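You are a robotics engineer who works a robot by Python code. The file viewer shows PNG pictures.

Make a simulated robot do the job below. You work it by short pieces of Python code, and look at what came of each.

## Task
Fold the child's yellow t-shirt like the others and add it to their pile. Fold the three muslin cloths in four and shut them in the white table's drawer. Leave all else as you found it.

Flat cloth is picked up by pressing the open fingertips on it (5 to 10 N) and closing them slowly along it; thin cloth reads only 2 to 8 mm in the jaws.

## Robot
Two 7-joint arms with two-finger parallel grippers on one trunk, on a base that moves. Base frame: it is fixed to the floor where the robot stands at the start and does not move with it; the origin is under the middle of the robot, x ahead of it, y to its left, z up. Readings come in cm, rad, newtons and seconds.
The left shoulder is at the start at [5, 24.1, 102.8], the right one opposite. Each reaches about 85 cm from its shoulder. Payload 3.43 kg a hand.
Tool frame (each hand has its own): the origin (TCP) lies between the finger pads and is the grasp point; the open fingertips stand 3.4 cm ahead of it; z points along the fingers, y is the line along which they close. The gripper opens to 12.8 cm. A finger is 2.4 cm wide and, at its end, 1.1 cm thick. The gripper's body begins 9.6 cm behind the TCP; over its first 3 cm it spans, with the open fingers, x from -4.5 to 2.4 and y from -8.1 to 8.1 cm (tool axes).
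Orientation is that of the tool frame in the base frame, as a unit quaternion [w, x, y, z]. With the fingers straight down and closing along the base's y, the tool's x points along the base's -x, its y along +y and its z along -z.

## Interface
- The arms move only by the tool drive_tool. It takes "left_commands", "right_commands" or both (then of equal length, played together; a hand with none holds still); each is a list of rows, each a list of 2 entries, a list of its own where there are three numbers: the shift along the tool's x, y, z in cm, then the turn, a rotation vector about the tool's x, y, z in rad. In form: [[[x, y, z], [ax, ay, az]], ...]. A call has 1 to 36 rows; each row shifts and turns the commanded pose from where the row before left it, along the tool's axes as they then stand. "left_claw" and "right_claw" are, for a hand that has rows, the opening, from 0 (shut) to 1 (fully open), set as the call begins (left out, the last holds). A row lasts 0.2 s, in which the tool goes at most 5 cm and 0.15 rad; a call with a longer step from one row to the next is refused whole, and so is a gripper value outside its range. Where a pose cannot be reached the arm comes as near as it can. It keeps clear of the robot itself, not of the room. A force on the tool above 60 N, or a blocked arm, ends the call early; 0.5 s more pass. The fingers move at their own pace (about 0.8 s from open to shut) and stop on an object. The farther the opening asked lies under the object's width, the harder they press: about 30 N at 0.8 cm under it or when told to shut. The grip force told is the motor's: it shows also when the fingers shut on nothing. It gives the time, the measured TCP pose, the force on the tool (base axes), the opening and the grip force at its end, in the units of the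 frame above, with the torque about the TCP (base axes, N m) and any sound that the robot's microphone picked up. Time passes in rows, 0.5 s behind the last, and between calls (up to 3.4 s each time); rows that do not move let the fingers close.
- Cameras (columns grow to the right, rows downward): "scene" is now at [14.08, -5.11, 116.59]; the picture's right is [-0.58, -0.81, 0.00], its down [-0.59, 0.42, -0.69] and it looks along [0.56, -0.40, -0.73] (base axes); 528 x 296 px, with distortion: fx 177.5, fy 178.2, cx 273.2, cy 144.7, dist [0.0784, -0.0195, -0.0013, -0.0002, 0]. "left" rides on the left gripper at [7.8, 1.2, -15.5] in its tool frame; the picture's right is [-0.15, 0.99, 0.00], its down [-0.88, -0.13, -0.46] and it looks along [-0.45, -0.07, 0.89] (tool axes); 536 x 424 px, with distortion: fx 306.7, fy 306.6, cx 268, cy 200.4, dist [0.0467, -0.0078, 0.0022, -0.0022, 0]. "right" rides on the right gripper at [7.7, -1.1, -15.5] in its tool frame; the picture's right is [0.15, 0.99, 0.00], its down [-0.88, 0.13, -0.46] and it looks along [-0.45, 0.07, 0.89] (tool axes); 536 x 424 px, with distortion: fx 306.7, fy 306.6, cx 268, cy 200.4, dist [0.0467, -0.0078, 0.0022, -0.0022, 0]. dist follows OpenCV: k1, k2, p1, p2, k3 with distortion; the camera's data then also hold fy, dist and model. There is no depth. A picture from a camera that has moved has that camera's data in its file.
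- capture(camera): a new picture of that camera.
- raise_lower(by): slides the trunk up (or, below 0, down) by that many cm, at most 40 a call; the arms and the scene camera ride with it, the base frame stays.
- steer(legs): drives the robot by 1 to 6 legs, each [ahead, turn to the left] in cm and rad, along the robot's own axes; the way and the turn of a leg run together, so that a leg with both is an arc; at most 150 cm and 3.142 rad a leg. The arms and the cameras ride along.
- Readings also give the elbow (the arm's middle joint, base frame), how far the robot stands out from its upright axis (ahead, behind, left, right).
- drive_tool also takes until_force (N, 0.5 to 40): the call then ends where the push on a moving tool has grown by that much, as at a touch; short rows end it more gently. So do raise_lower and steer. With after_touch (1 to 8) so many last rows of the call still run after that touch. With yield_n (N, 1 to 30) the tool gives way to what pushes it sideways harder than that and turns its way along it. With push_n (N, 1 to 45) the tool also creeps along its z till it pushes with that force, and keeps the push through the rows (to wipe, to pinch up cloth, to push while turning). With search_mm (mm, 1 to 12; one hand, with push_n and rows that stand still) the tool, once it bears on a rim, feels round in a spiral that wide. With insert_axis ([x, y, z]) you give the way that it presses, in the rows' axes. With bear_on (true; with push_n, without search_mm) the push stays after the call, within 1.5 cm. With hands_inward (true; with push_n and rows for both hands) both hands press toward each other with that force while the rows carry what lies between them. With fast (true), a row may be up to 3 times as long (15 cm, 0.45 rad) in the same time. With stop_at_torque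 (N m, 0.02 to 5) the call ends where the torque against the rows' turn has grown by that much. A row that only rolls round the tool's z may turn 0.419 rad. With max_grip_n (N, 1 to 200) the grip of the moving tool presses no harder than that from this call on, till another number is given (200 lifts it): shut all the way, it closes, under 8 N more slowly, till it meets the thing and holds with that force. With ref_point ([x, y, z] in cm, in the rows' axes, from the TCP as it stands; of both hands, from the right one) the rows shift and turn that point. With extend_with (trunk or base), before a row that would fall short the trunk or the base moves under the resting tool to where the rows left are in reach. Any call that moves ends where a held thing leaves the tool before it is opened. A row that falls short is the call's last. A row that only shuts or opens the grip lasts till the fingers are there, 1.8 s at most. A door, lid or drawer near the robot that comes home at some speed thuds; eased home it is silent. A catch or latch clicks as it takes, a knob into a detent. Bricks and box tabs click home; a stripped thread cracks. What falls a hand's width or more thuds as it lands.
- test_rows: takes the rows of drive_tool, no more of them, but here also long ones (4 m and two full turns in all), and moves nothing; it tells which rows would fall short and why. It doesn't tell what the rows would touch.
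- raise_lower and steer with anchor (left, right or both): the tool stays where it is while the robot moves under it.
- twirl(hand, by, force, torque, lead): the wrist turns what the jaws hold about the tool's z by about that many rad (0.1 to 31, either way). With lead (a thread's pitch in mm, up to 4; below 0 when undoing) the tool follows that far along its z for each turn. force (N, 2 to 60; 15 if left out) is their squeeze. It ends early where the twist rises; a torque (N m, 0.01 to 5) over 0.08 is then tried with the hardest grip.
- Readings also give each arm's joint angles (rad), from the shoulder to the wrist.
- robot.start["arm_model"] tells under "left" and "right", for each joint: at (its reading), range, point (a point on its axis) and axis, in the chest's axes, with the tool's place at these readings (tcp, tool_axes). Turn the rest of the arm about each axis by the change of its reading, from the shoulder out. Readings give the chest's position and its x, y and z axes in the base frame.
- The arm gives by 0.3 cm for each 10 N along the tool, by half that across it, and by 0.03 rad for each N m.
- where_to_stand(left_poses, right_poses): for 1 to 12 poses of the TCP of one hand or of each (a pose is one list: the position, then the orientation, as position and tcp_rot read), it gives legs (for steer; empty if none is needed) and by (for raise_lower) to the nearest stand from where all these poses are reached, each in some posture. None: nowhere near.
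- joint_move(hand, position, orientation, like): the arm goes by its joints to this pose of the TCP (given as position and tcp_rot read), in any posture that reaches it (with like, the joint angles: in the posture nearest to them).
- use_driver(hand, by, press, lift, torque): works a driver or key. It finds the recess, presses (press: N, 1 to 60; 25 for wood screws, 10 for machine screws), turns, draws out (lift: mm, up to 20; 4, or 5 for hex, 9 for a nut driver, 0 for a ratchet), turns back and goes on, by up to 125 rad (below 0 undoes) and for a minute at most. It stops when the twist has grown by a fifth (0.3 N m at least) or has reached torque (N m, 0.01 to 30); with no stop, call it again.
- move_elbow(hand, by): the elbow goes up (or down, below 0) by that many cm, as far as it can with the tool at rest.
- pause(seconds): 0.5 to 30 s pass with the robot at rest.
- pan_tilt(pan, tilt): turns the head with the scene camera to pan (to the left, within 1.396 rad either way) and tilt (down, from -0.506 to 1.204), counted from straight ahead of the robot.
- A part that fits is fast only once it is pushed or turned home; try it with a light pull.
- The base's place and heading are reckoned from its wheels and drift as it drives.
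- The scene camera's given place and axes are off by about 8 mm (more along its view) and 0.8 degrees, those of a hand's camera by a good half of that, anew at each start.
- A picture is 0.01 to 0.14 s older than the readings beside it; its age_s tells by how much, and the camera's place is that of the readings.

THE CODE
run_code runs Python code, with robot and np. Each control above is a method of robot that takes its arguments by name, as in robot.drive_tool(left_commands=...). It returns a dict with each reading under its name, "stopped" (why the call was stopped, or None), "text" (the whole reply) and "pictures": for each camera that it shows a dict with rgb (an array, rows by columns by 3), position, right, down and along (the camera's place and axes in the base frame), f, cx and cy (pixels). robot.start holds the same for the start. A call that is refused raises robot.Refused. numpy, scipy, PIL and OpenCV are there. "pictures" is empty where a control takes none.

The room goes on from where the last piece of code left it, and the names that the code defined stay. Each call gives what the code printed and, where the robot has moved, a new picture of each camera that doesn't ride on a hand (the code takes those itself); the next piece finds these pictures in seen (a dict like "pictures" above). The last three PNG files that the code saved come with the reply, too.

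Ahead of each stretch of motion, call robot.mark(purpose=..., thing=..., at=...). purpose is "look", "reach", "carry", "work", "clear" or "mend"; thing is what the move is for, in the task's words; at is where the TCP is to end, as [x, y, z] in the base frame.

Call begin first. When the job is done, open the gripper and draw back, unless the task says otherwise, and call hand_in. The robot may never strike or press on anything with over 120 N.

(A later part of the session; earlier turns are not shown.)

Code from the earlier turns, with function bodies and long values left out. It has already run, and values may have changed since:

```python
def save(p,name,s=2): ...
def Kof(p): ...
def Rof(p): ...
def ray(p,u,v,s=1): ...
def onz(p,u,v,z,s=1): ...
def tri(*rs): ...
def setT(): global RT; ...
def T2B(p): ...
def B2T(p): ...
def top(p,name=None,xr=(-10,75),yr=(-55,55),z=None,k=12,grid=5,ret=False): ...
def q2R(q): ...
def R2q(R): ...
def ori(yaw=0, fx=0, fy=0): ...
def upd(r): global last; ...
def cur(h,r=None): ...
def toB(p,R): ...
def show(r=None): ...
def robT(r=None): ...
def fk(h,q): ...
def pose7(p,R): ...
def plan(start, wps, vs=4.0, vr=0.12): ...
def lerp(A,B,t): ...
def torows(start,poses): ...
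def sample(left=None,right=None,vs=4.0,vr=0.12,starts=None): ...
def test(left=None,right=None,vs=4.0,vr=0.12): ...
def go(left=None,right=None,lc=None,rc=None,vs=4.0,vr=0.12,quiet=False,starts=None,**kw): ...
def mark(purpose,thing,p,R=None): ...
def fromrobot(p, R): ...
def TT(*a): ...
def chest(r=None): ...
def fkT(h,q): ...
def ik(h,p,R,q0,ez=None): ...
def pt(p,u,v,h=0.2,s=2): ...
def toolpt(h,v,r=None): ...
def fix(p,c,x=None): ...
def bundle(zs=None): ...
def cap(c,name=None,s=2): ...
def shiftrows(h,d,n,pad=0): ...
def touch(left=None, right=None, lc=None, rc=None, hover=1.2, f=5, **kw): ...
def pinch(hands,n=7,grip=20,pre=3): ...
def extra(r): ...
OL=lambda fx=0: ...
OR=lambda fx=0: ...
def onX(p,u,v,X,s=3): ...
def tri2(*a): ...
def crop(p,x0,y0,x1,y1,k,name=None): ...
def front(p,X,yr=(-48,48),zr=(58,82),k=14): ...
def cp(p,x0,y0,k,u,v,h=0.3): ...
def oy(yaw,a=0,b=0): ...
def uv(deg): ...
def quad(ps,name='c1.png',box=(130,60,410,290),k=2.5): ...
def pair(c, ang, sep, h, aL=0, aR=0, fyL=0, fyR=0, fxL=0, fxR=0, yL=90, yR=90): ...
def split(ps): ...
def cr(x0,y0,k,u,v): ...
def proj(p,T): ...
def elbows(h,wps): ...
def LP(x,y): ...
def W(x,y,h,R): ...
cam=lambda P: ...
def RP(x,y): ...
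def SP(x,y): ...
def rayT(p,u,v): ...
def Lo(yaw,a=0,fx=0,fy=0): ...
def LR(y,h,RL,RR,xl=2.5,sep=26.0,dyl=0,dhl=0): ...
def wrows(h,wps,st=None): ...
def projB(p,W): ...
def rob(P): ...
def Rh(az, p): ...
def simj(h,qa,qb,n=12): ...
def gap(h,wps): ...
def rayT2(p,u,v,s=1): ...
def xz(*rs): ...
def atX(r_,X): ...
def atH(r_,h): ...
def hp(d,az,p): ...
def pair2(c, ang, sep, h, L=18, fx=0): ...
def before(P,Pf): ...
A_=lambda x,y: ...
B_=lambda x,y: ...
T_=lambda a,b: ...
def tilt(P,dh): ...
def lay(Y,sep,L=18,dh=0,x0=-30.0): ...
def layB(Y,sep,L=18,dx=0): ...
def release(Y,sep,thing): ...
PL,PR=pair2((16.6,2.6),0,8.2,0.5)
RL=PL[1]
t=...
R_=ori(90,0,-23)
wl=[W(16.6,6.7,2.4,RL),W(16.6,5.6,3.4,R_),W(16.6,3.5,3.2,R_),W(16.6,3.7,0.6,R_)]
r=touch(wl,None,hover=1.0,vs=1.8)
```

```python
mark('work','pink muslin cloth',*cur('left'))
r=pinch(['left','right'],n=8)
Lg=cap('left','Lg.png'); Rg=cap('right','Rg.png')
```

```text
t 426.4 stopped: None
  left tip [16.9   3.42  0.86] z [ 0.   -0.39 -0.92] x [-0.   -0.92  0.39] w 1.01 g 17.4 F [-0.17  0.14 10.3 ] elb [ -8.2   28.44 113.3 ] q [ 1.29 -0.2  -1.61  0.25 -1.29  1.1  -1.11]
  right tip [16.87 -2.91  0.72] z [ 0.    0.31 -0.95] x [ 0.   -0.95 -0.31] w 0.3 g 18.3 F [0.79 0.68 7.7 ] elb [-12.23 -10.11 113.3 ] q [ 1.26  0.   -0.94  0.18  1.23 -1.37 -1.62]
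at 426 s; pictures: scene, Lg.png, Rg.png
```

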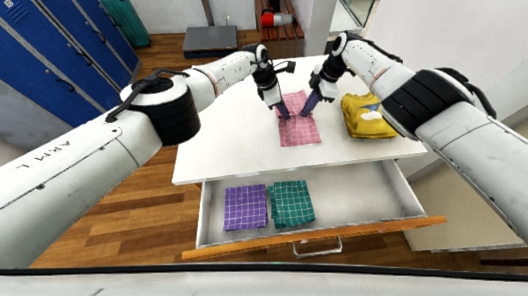

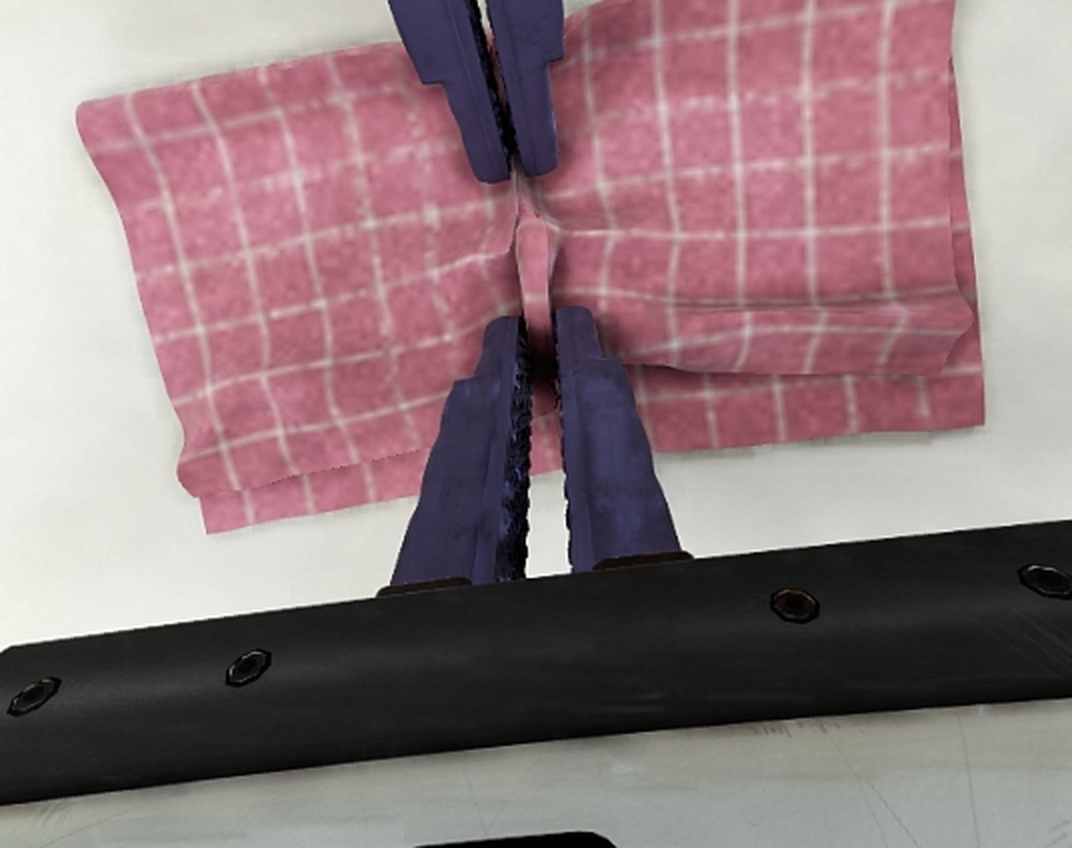

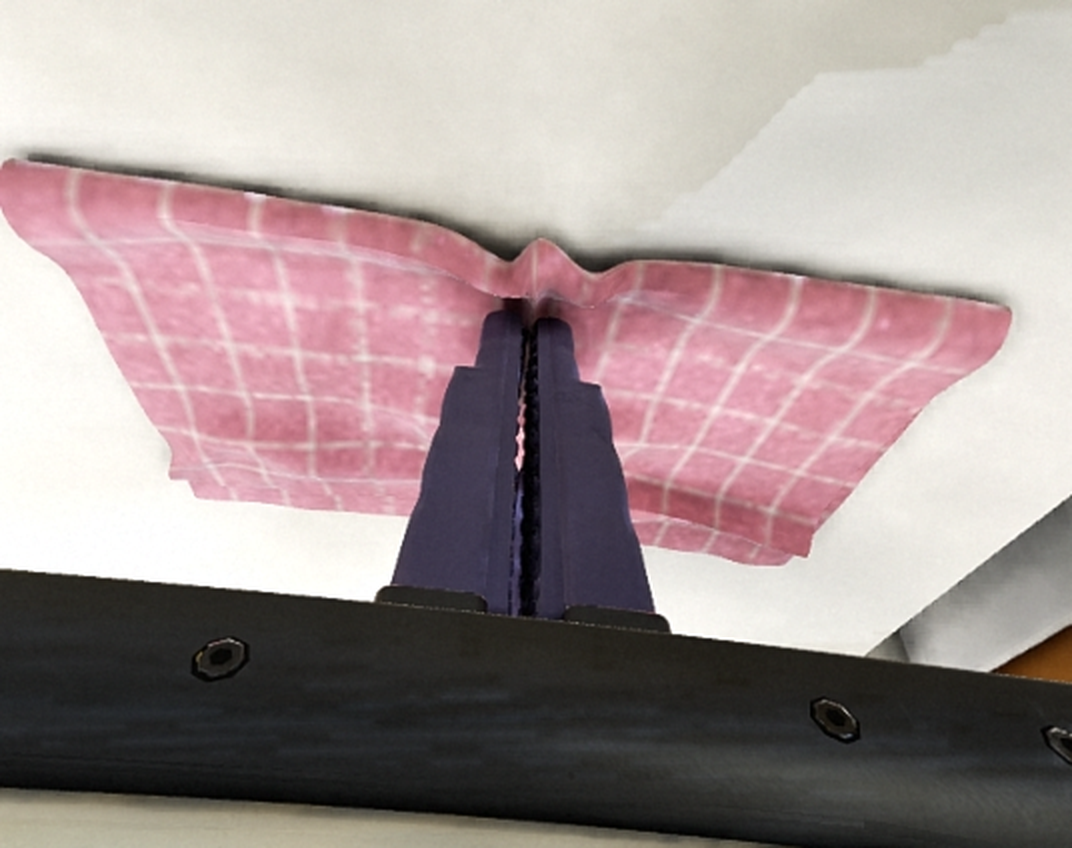

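```python
dR=ori(90,0,-18).inv()*ori(90,0,-23)
def adj(lw): return [(p+[0,0,0.14],R*dR) for p,R in lw]
sep=6.3
lw,rw=split([pair2((16.85,0.25),0,sep,1.3),pair2((16.8,0.25),0,sep,2.5),pair2((16.3,0.25),0,sep,8),pair2((14.5,0.0),0,sep,16.5)])
lw=adj(lw)
t=test(lw,rw,vs=2.0)
if 'every row' in t['text']:
    mark('work','pink muslin cloth',*rw[-1])
    r=go(lw,rw,vs=2.0,max_grip_n=30)
    Lh=cap('left','Lh.png'); Rh_=cap('right','Rh.png'); Sh=cap('scene','Sh.png',3)
```

```text
8 rows: every row is in reach
t 429.1 stopped: None
  left tip [14.24  3.1  16.14] z [-0.01 -0.39 -0.92] x [ 0.   -0.92  0.39] w 0.85 g 29.7 F [ 1.51 -0.2  -0.1 ] elb [ -4.92  36.5  121.5 ] q [ 1.57  0.08 -1.6   0.88 -1.3   1.24 -0.68]
  right tip [14.48 -3.21 15.96] z [-0.    0.31 -0.95] x [-0.   -0.95 -0.31] w 0.28 g 30.3 F [-0.56  0.52 -0.6 ] elb [-13.82 -18.5  114.6 ] q [ 1.29  0.28 -0.88  0.89  1.26 -1.74 -1.21]
   ["left joints allow a turn about the tool's z of: [2.269, -3.84]", "right joints allow a turn about the tool's z of: [4.363, -1.745]"]
at 430 s; pictures: scene, Lh.png, Rh.png, Sh.png
```

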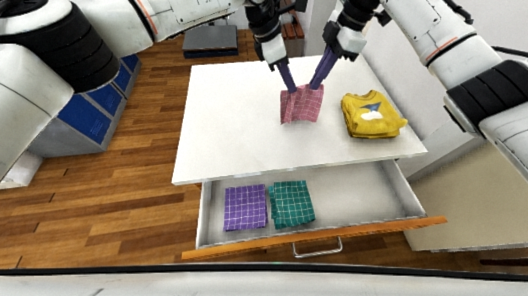

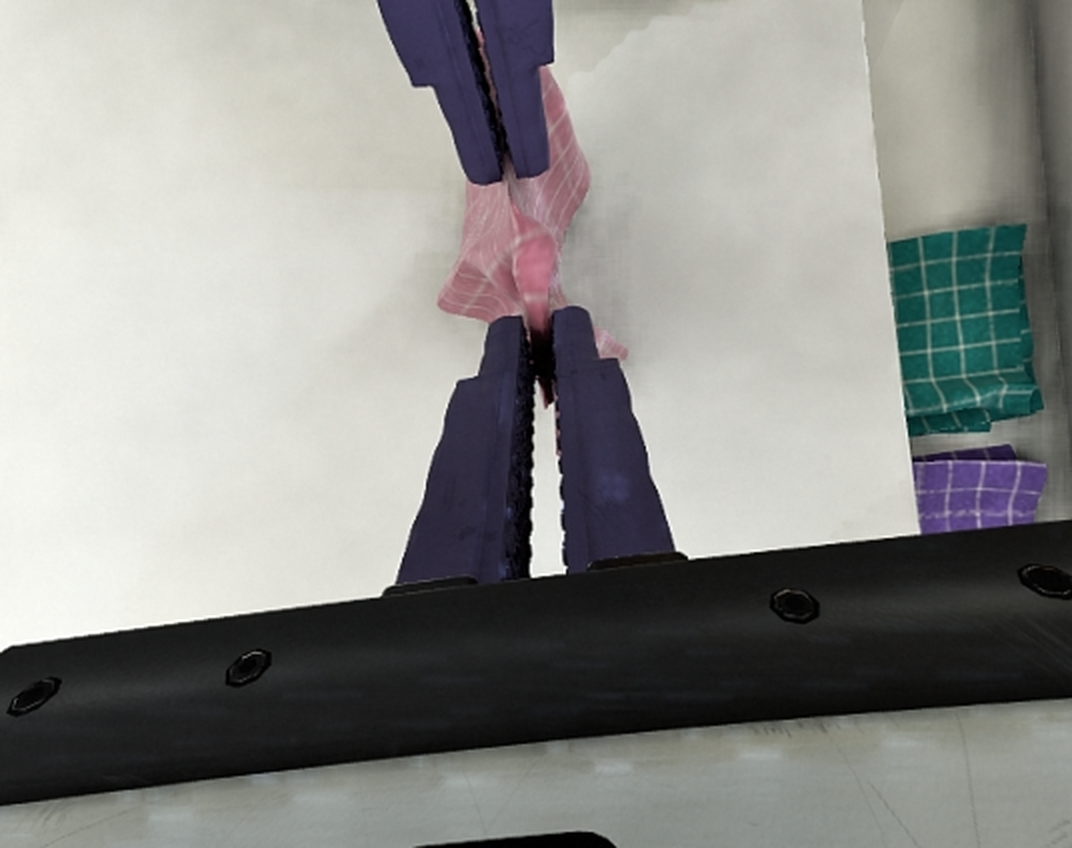

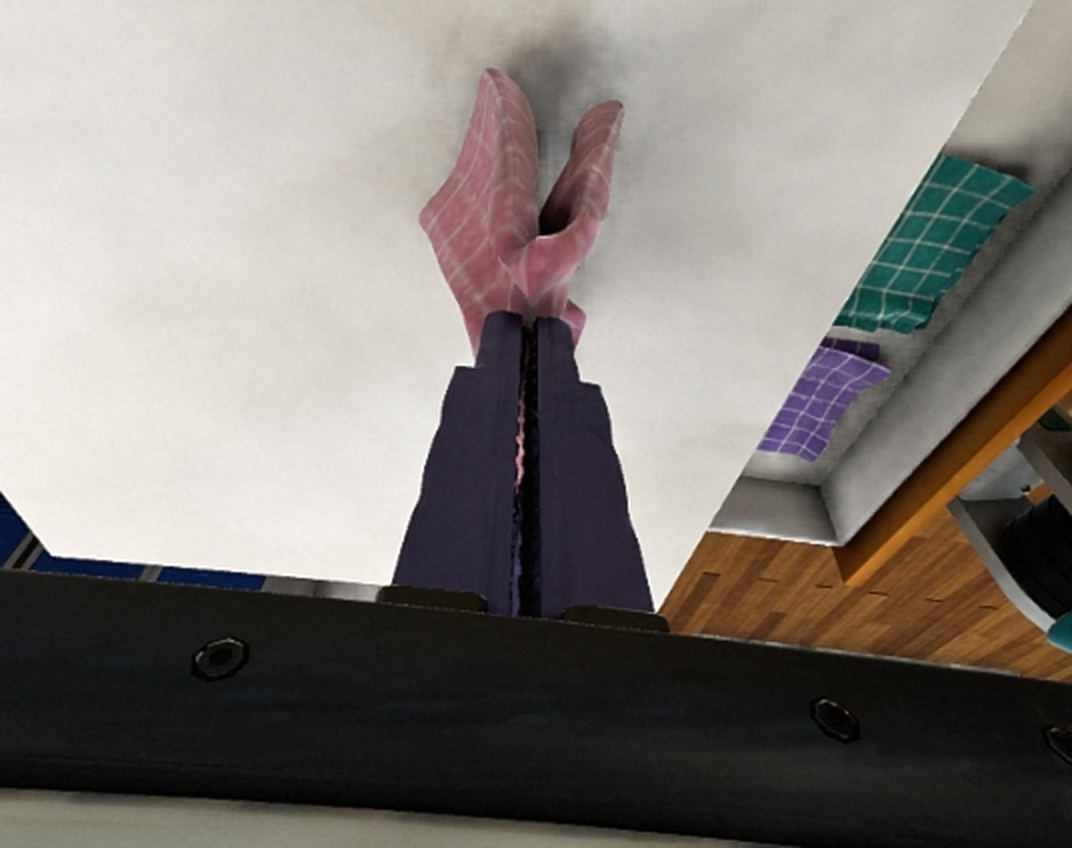

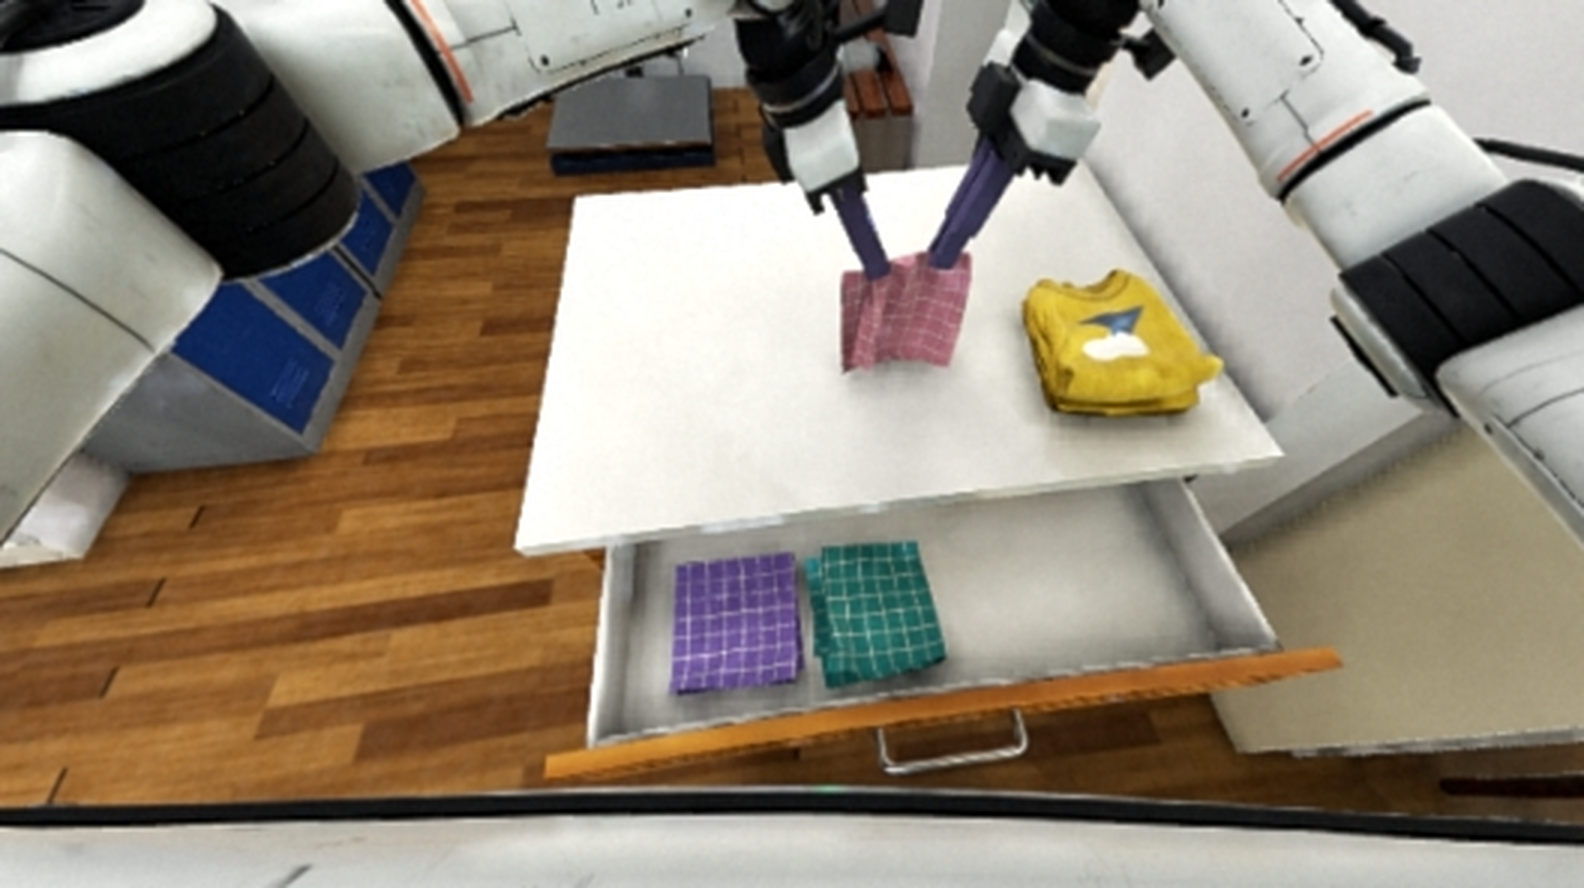

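```python
Y=-11.5
(la,ra),_=lay(Y,sep,dh=0,x0=-30.0); la=adj(la)
lb,rb_=layB(Y,sep); lb=adj(lb)
t=test(la,ra,vs=3.0)
t=test(la+lb,ra+rb_,vs=3.0)
print(robT())
```

```text
17 rows: every row is in reach
26 rows: every row is in reach
(array([-43.63,  16.95]), -0.13200000000000006, 121.56)
at 430 s; pictures: scene
```

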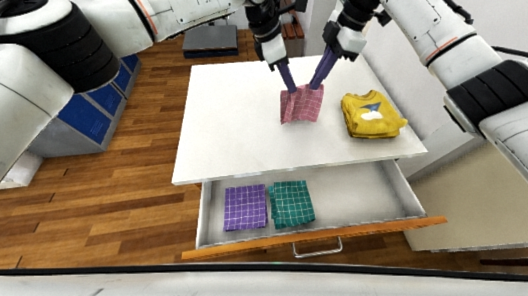

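```python
elbows('right',ra+rb_); elbows('left',la+lb)
print(gap('left',la+lb)); print(gap('right',ra+rb_))
```

```text
[10.9 -4.8 15.8] err 0.0 elbow [-16.1 -22.   32.7] wrist [ 11.3 -13.1  41.4] q [ 1.21  0.4  -0.85  1.13  1.3  -1.79 -1.11]
[ 0.2 -9.4 15.2] err 0.0 elbow [-23.8 -29.8  29.9] wrist [  1.5 -17.7  40.8] q [ 1.    0.72 -0.75  1.63  1.45 -1.84 -0.95]
[-10.5 -14.   14.6] err 0.0 elbow [-33.9 -35.9  31.8] wrist [ -8.4 -22.3  40.2] q [ 0.77  1.09 -0.64  1.98  1.64 -1.76 -0.92]
[-22.3 -14.6  13. ] err 0.0 elbow [-41.8 -38.5  38.1] wrist [-16.  -23.   37.9] q [ 0.6   1.43 -0.7   2.23  1.83 -1.58 -0.92]
[-29.6 -14.6   7. ] err 0.0 elbow [-43.9 -38.6  39.9] wrist [-19.9 -23.   30.8] q [ 0.44  1.53 -0.85  2.28  1.75 -1.42 -0.97]
[-19.4 -14.6   0.9] err 0.0 elbow [-38.8 -36.9  31.9] wrist [-12.9 -23.   25.8] q [ 0.53  1.22 -0.9   1.99  1.55 -1.45 -1.04]
[-10.7 -14.7  -6.5] err 0.0 elbow [-38.4 -35.5  28.6] wrist [-12.8 -23.   19.1] q [ 0.43  1.12 -0.93  1.84  1.3  -1.07 -1.17]
[ -8.3 -14.6  -9.7] err 0.0 elbow [-37.9 -34.5  26.7] wrist [-12.3 -23.   15.7] q [ 0.4   1.05 -0.94  1.74  1.24 -0.96 -1.23]
shoulder [-42.1  -7.7  41.8]
[10.7  1.5 15.9] err 0.0 elbow [-4.8 37.5 41.9] wrist [11.2 12.1 40.8] q [ 1.58  0.11 -1.62  1.05 -1.32  1.19 -0.54]
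[ 0.  -3.1 15.3] err 0.0 elbow [-4.9 36.8 42.5] wrist [ 1.3  7.4 40.2] q [ 1.6   0.09 -1.66  1.39 -1.41  1.1  -0.17]
[-10.6  -7.7  14.7] err 0.0 elbow [-5.7 32.5 43.1] wrist [-8.6  2.8 39.5] q [ 1.62 -0.05 -1.69  1.56 -1.5   1.04  0.18]
[-22.4  -8.4  13.1] err 0.0 elbow [-6.3 30.3 41.3] wrist [-16.3   2.2  37.2] q [ 1.56 -0.13 -1.71  1.72 -1.53  0.97  0.44]
[-29.5  -8.4   7.1] err 0.0 elbow [-7.4 28.8 36.2] wrist [-20.1   2.2  30.1] q [ 1.4  -0.18 -1.82  1.73 -1.62  0.84  0.52]
[-19.4  -8.4   1. ] err 0.0 elbow [-7.3 30.2 34.3] wrist [-13.1   2.2  25.1] q [ 1.34 -0.14 -1.89  1.51 -1.62  0.82  0.24]
[-10.7  -8.3  -6.4] err 0.0 elbow [-8.6 28.6 32.3] wrist [-12.7   2.2  18.4] q [ 1.28 -0.2  -2.06  1.35 -2.02  0.74  0.36]
[-8.3 -8.4 -9.6] err 0.0 elbow [-9.6 27.8 30.5] wrist [-12.2   2.2  15. ] q [ 1.22 -0.23 -2.11  1.23 -2.12  0.69  0.37]
shoulder [-35.8  40.1  41.8]
[14.4 14.2 14.  13.8 13.6 13.6 14.3 15.8 18.  20.7 21.1 20.7 17.8 13.7 10.6  8.4  6.8  5.1  2.9  0.3]
[14.3 14.1 13.9 13.7 13.5 13.4 14.1 15.6 17.9 20.7 22.5 21.7 18.7 14.5 11.8 10.   8.7  7.1  4.9  2.3]
at 430 s; pictures: none, as the robot has not moved
```

```python
(la,ra),_=lay(Y,sep,L=19,dh=0,x0=-30.0)
lb,rb_=layB(Y,sep,L=19)
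print(gap('left',la+lb)[-4:],gap('right',ra+rb_)[-4:])
t1=test(la,ra,vs=3.0); t2=test(la+lb,ra+rb_,vs=3.0)
if 'every row' in t1['text'] and 'every row' in t2['text']:
    mark('carry','pink muslin cloth',*rb_[-1])
    r=go(la,ra,vs=3.0)
    Li=cap('left','Li.png'); Ri=cap('right','Ri.png'); Si=cap('scene','Si.png',3)
```

```text
[7.3 5.6 3.4 0.7] [8.6 7.  4.9 2.2]
17 rows: every row is in reach
26 rows: every row is in reach
t 434.2 stopped: None
  left tip [-29.94  -8.38   7.24] z [-0.35 -0.32 -0.88] x [ 0.12 -0.95  0.3 ] w 0.81 g 30.1 F [ 0.59 -0.83  0.2 ] elb [ -7.95  26.91 117.4 ] q [ 1.45 -0.25 -1.83  1.67 -1.52  0.89  0.49]
  right tip [-30.02 -14.62   7.3 ] z [-0.35  0.33 -0.88] x [-0.12 -0.95 -0.3 ] w 0.28 g 29.7 F [-0.45 -2.17 -0.6 ] elb [-44.45 -38.65 120.8 ] q [ 0.39  1.57 -0.82  2.29  1.78 -1.38 -1.  ]
   ["left joints allow a turn about the tool's z of: [3.491, -2.443]", "right joints allow a turn about the tool's z of: [4.014, -1.92]"]
at 435 s; pictures: scene, Li.png, Ri.png, Si.png
```

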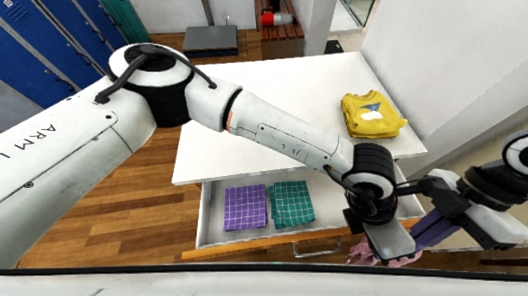

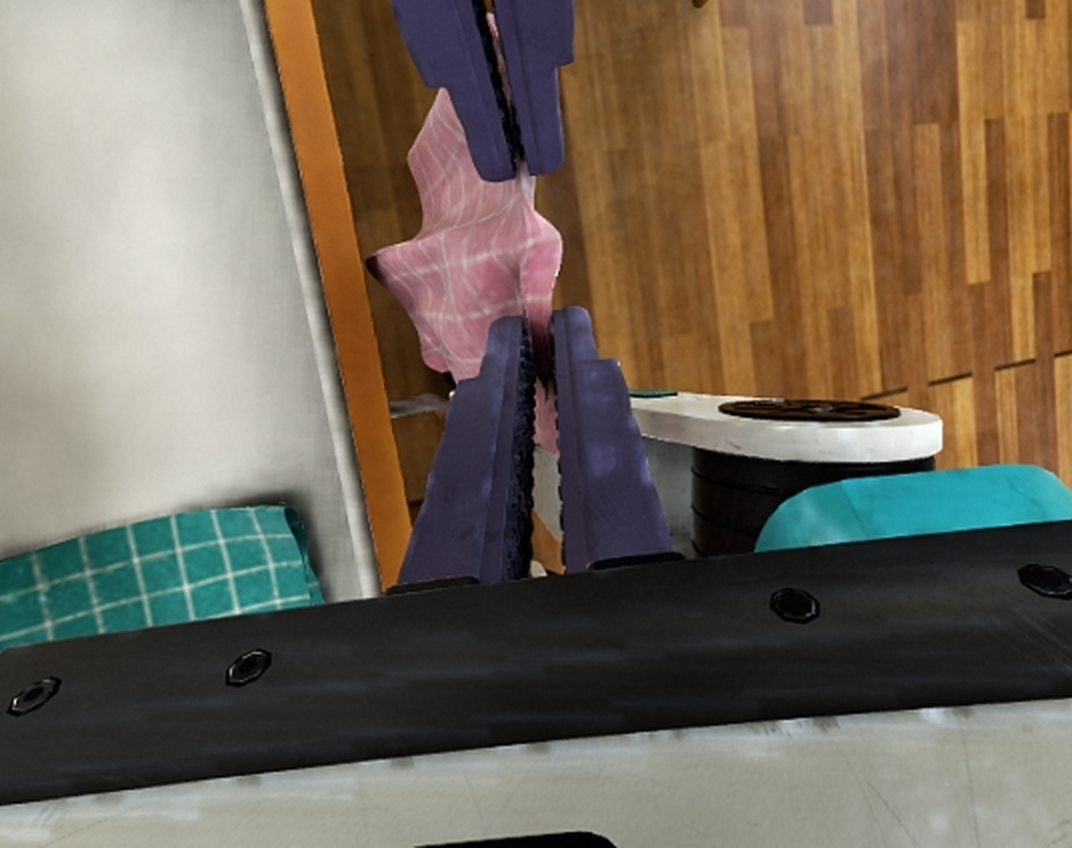

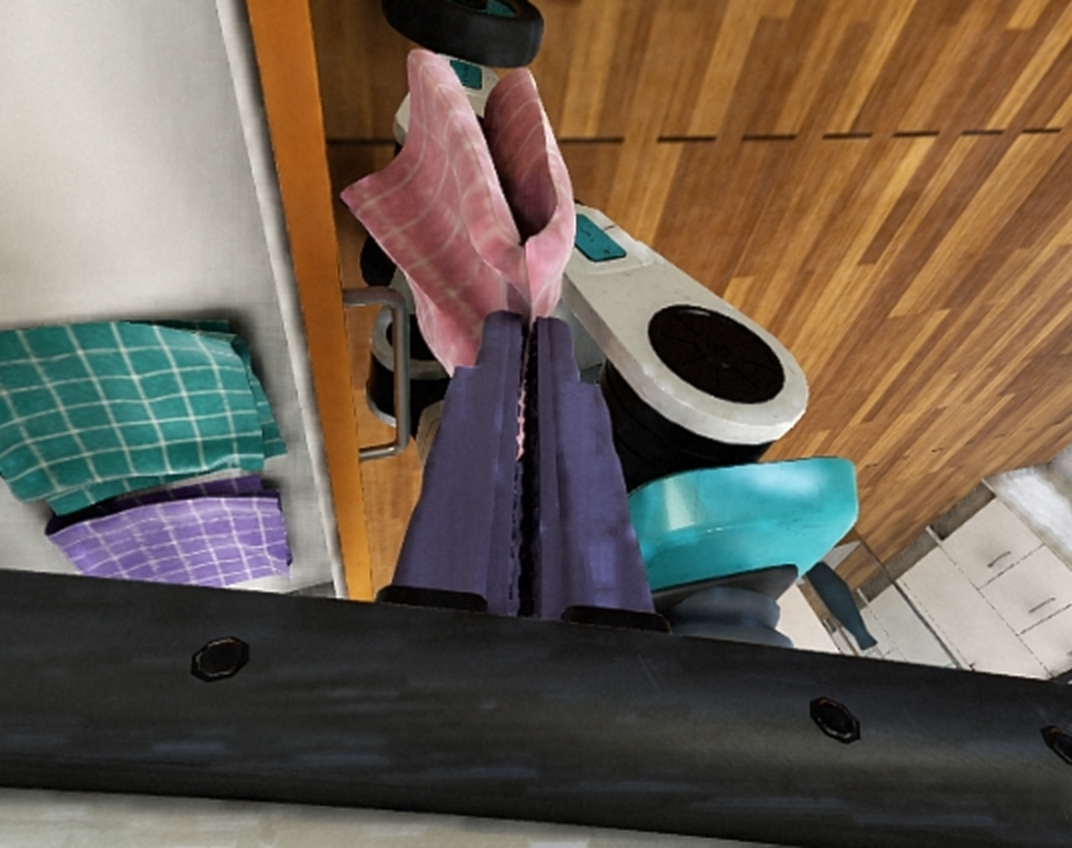

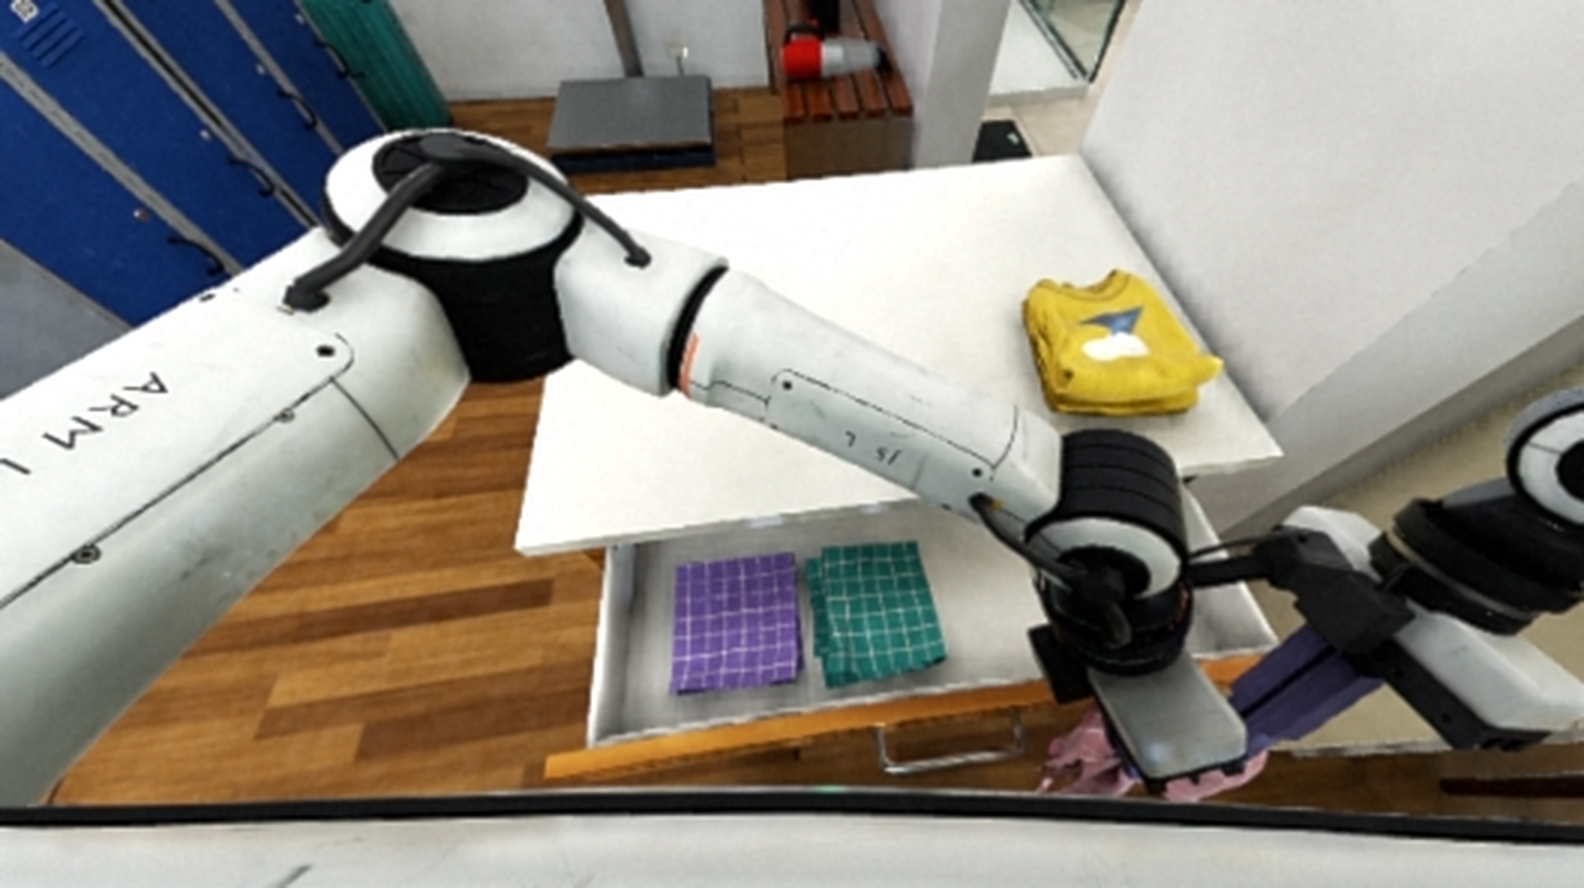

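```python
t=test(lb,rb_,vs=1.8)
if 'every row' in t['text']:
    r=go(lb,rb_,vs=1.8)
    Lj=cap('left','Lj.png'); Rj=cap('right','Rj.png'); Sj=cap('scene','Sj.png',3)
```

```text
15 rows: every row is in reach
t 440.1 stopped: None
  left tip [-8.32 -8.38 -9.81] z [ 0.14 -0.33 -0.93] x [-0.05 -0.95  0.32] w 0.34 g 29.8 F [-0.2  -1.74  0.2 ] elb [-10.58  27.15 108.8 ] q [ 1.16 -0.26 -2.02  1.16 -2.09  0.82  0.25]
  right tip [ -8.22 -14.65  -9.79] z [ 0.15  0.32 -0.94] x [ 0.05 -0.95 -0.32] w 0.28 g 29.9 F [-0.71  0.12 -0.7 ] elb [-38.44 -33.97 105.4 ] q [ 0.34  1.02 -0.85  1.72  1.23 -1.   -1.27]
   ["left joints allow a turn about the tool's z of: [0.524, -3.316]", "right joints allow a turn about the tool's z of: [5.061, -1.745]"]
at 440 s; pictures: scene, Lj.png, Rj.png, Sj.png
```

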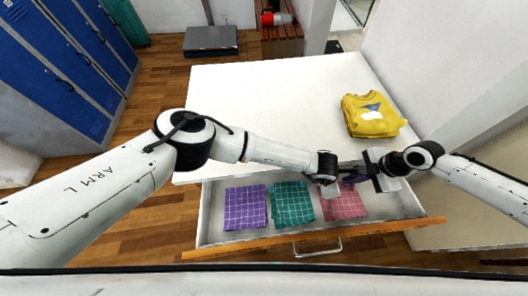

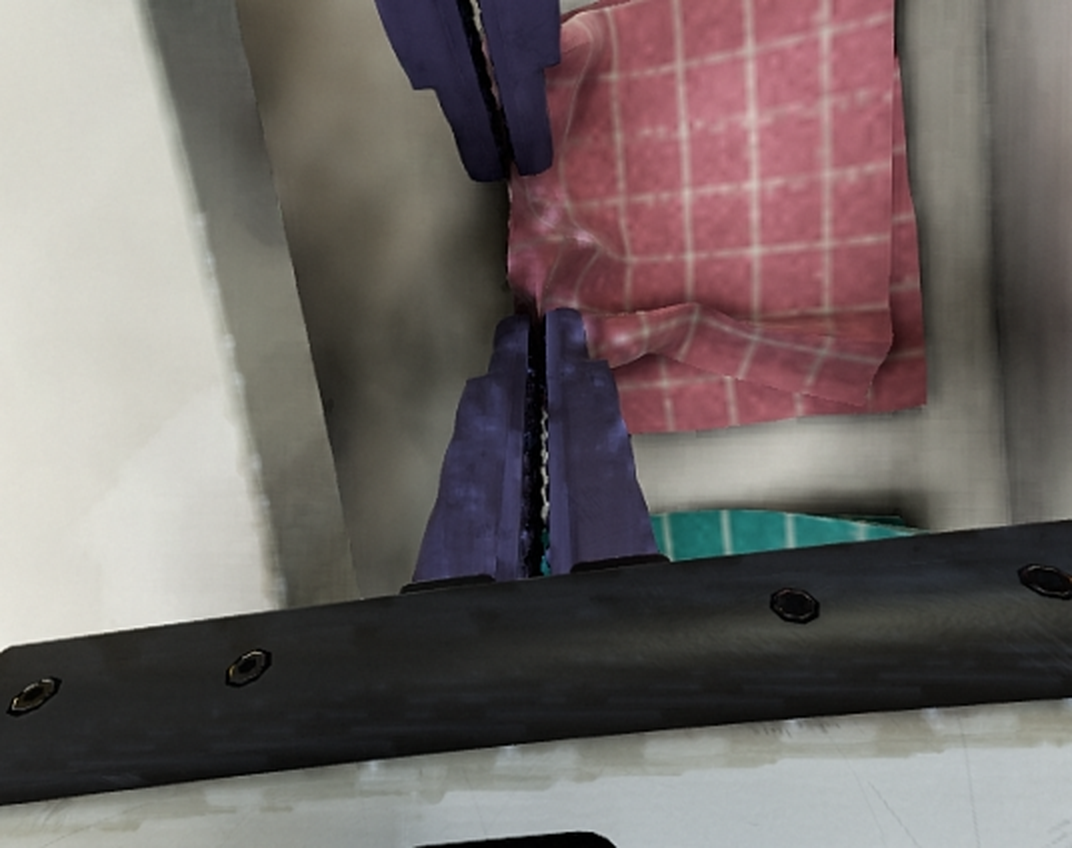

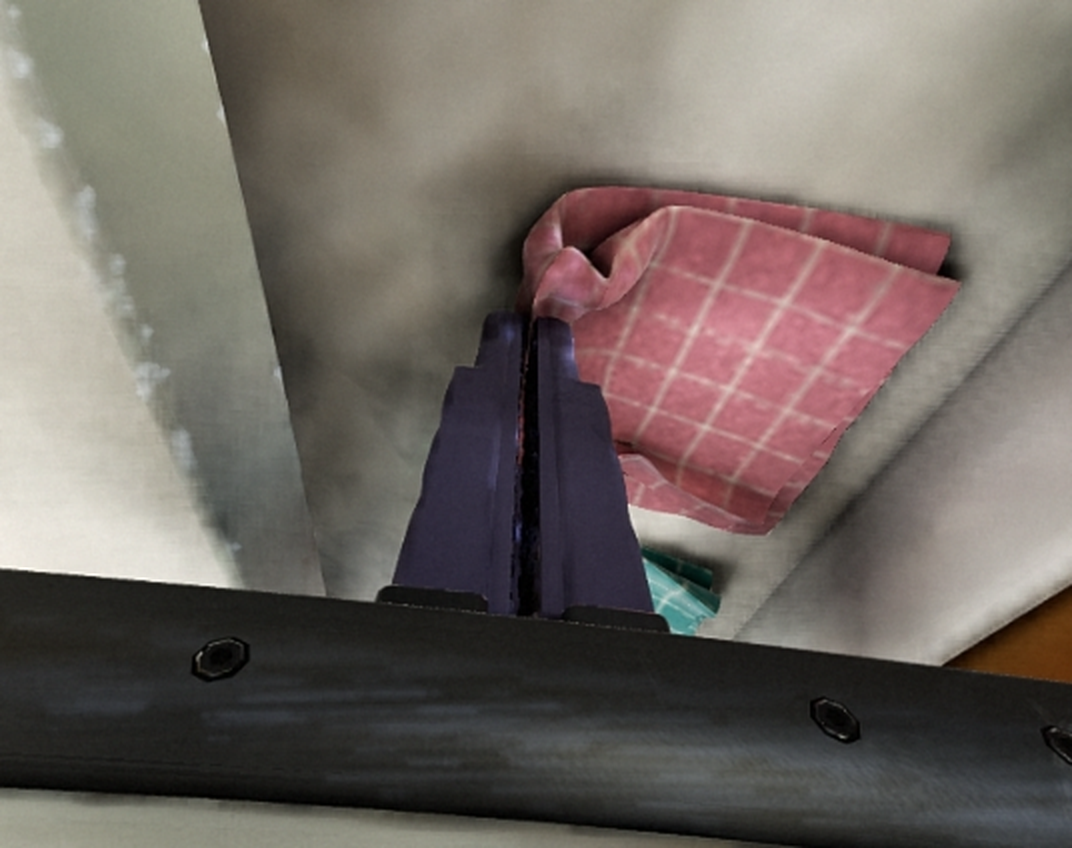

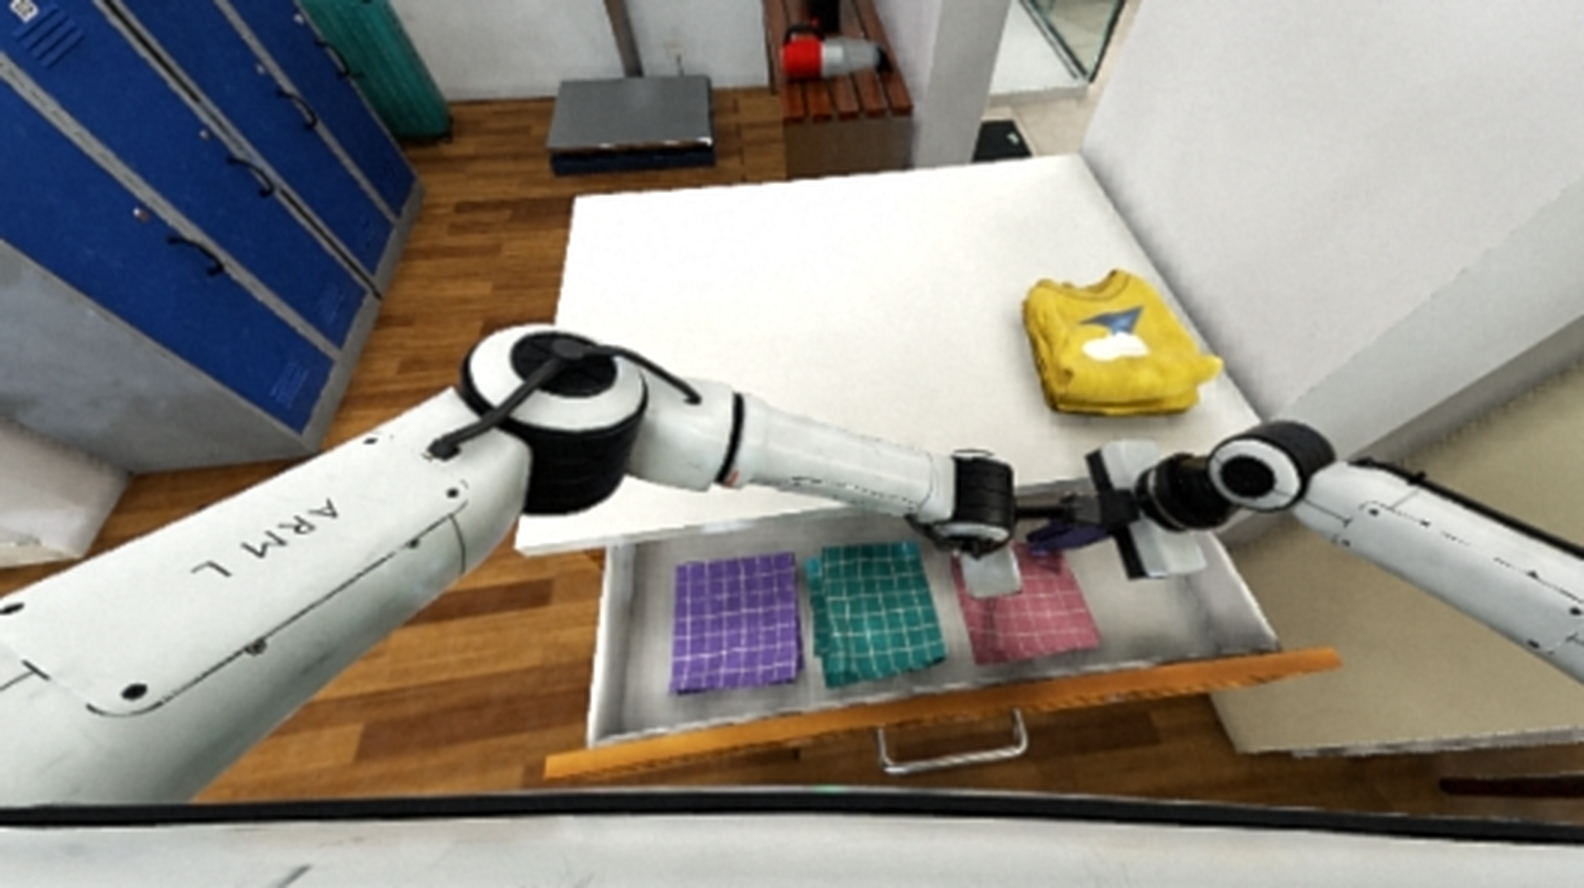

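```python
Q=[(-8.0,-10.0,12),(-8.0,-10.0,12),(-7.8,-10.0,14),(-7.9,-8.0,15),(-8.5,-5.5,15),(-10,-2.5,12),(-10.5,1.5,8),(-9.5,5,4)]
lws,rws=split([pair2((x,Y),0,sep,h,19,fx) for x,h,fx in Q])
print(gap('left',lws))
tt=robot.test_rows(left_commands=wrows('left',lws),right_commands=wrows('right',rws)); print(tt['text'])
if 'every row' in tt['text']:
    mark('clear','pink muslin cloth',*rws[-1])
    r=upd(robot.drive_tool(left_commands=wrows('left',lws),right_commands=wrows('right',rws),left_claw=2.4/12.8,right_claw=2.4/12.8)); show(); extra(r)
    Lk=cap('left','Lk.png'); Rk=cap('right','Rk.png'); Sk=cap('scene','Sk.png',3)
```

```text
[1.7 4.3 4.9 5.4 5.6]
every row is in reach
t 442.1 stopped: None
  left tip [-9.51 -8.33  5.1 ] z [ 0.06 -0.33 -0.94] x [-0.02 -0.95  0.33] w 2.44 g 0.0 F [ 0.71 -1.33  0.1 ] elb [ -7.11  29.92 115.  ] q [ 1.37 -0.14 -1.73  1.47 -1.9   1.12  0.24]
  right tip [ -9.53 -14.84   5.12] z [ 0.06  0.33 -0.94] x [ 0.03 -0.94 -0.33] w 2.38 g 0.1 F [-0.49  0.11 -0.8 ] elb [-38.38 -36.8  111.3 ] q [ 0.52  1.19 -0.71  1.99  1.48 -1.34 -1.11]
at 442 s; pictures: scene, Lk.png, Rk.png, Sk.png
```

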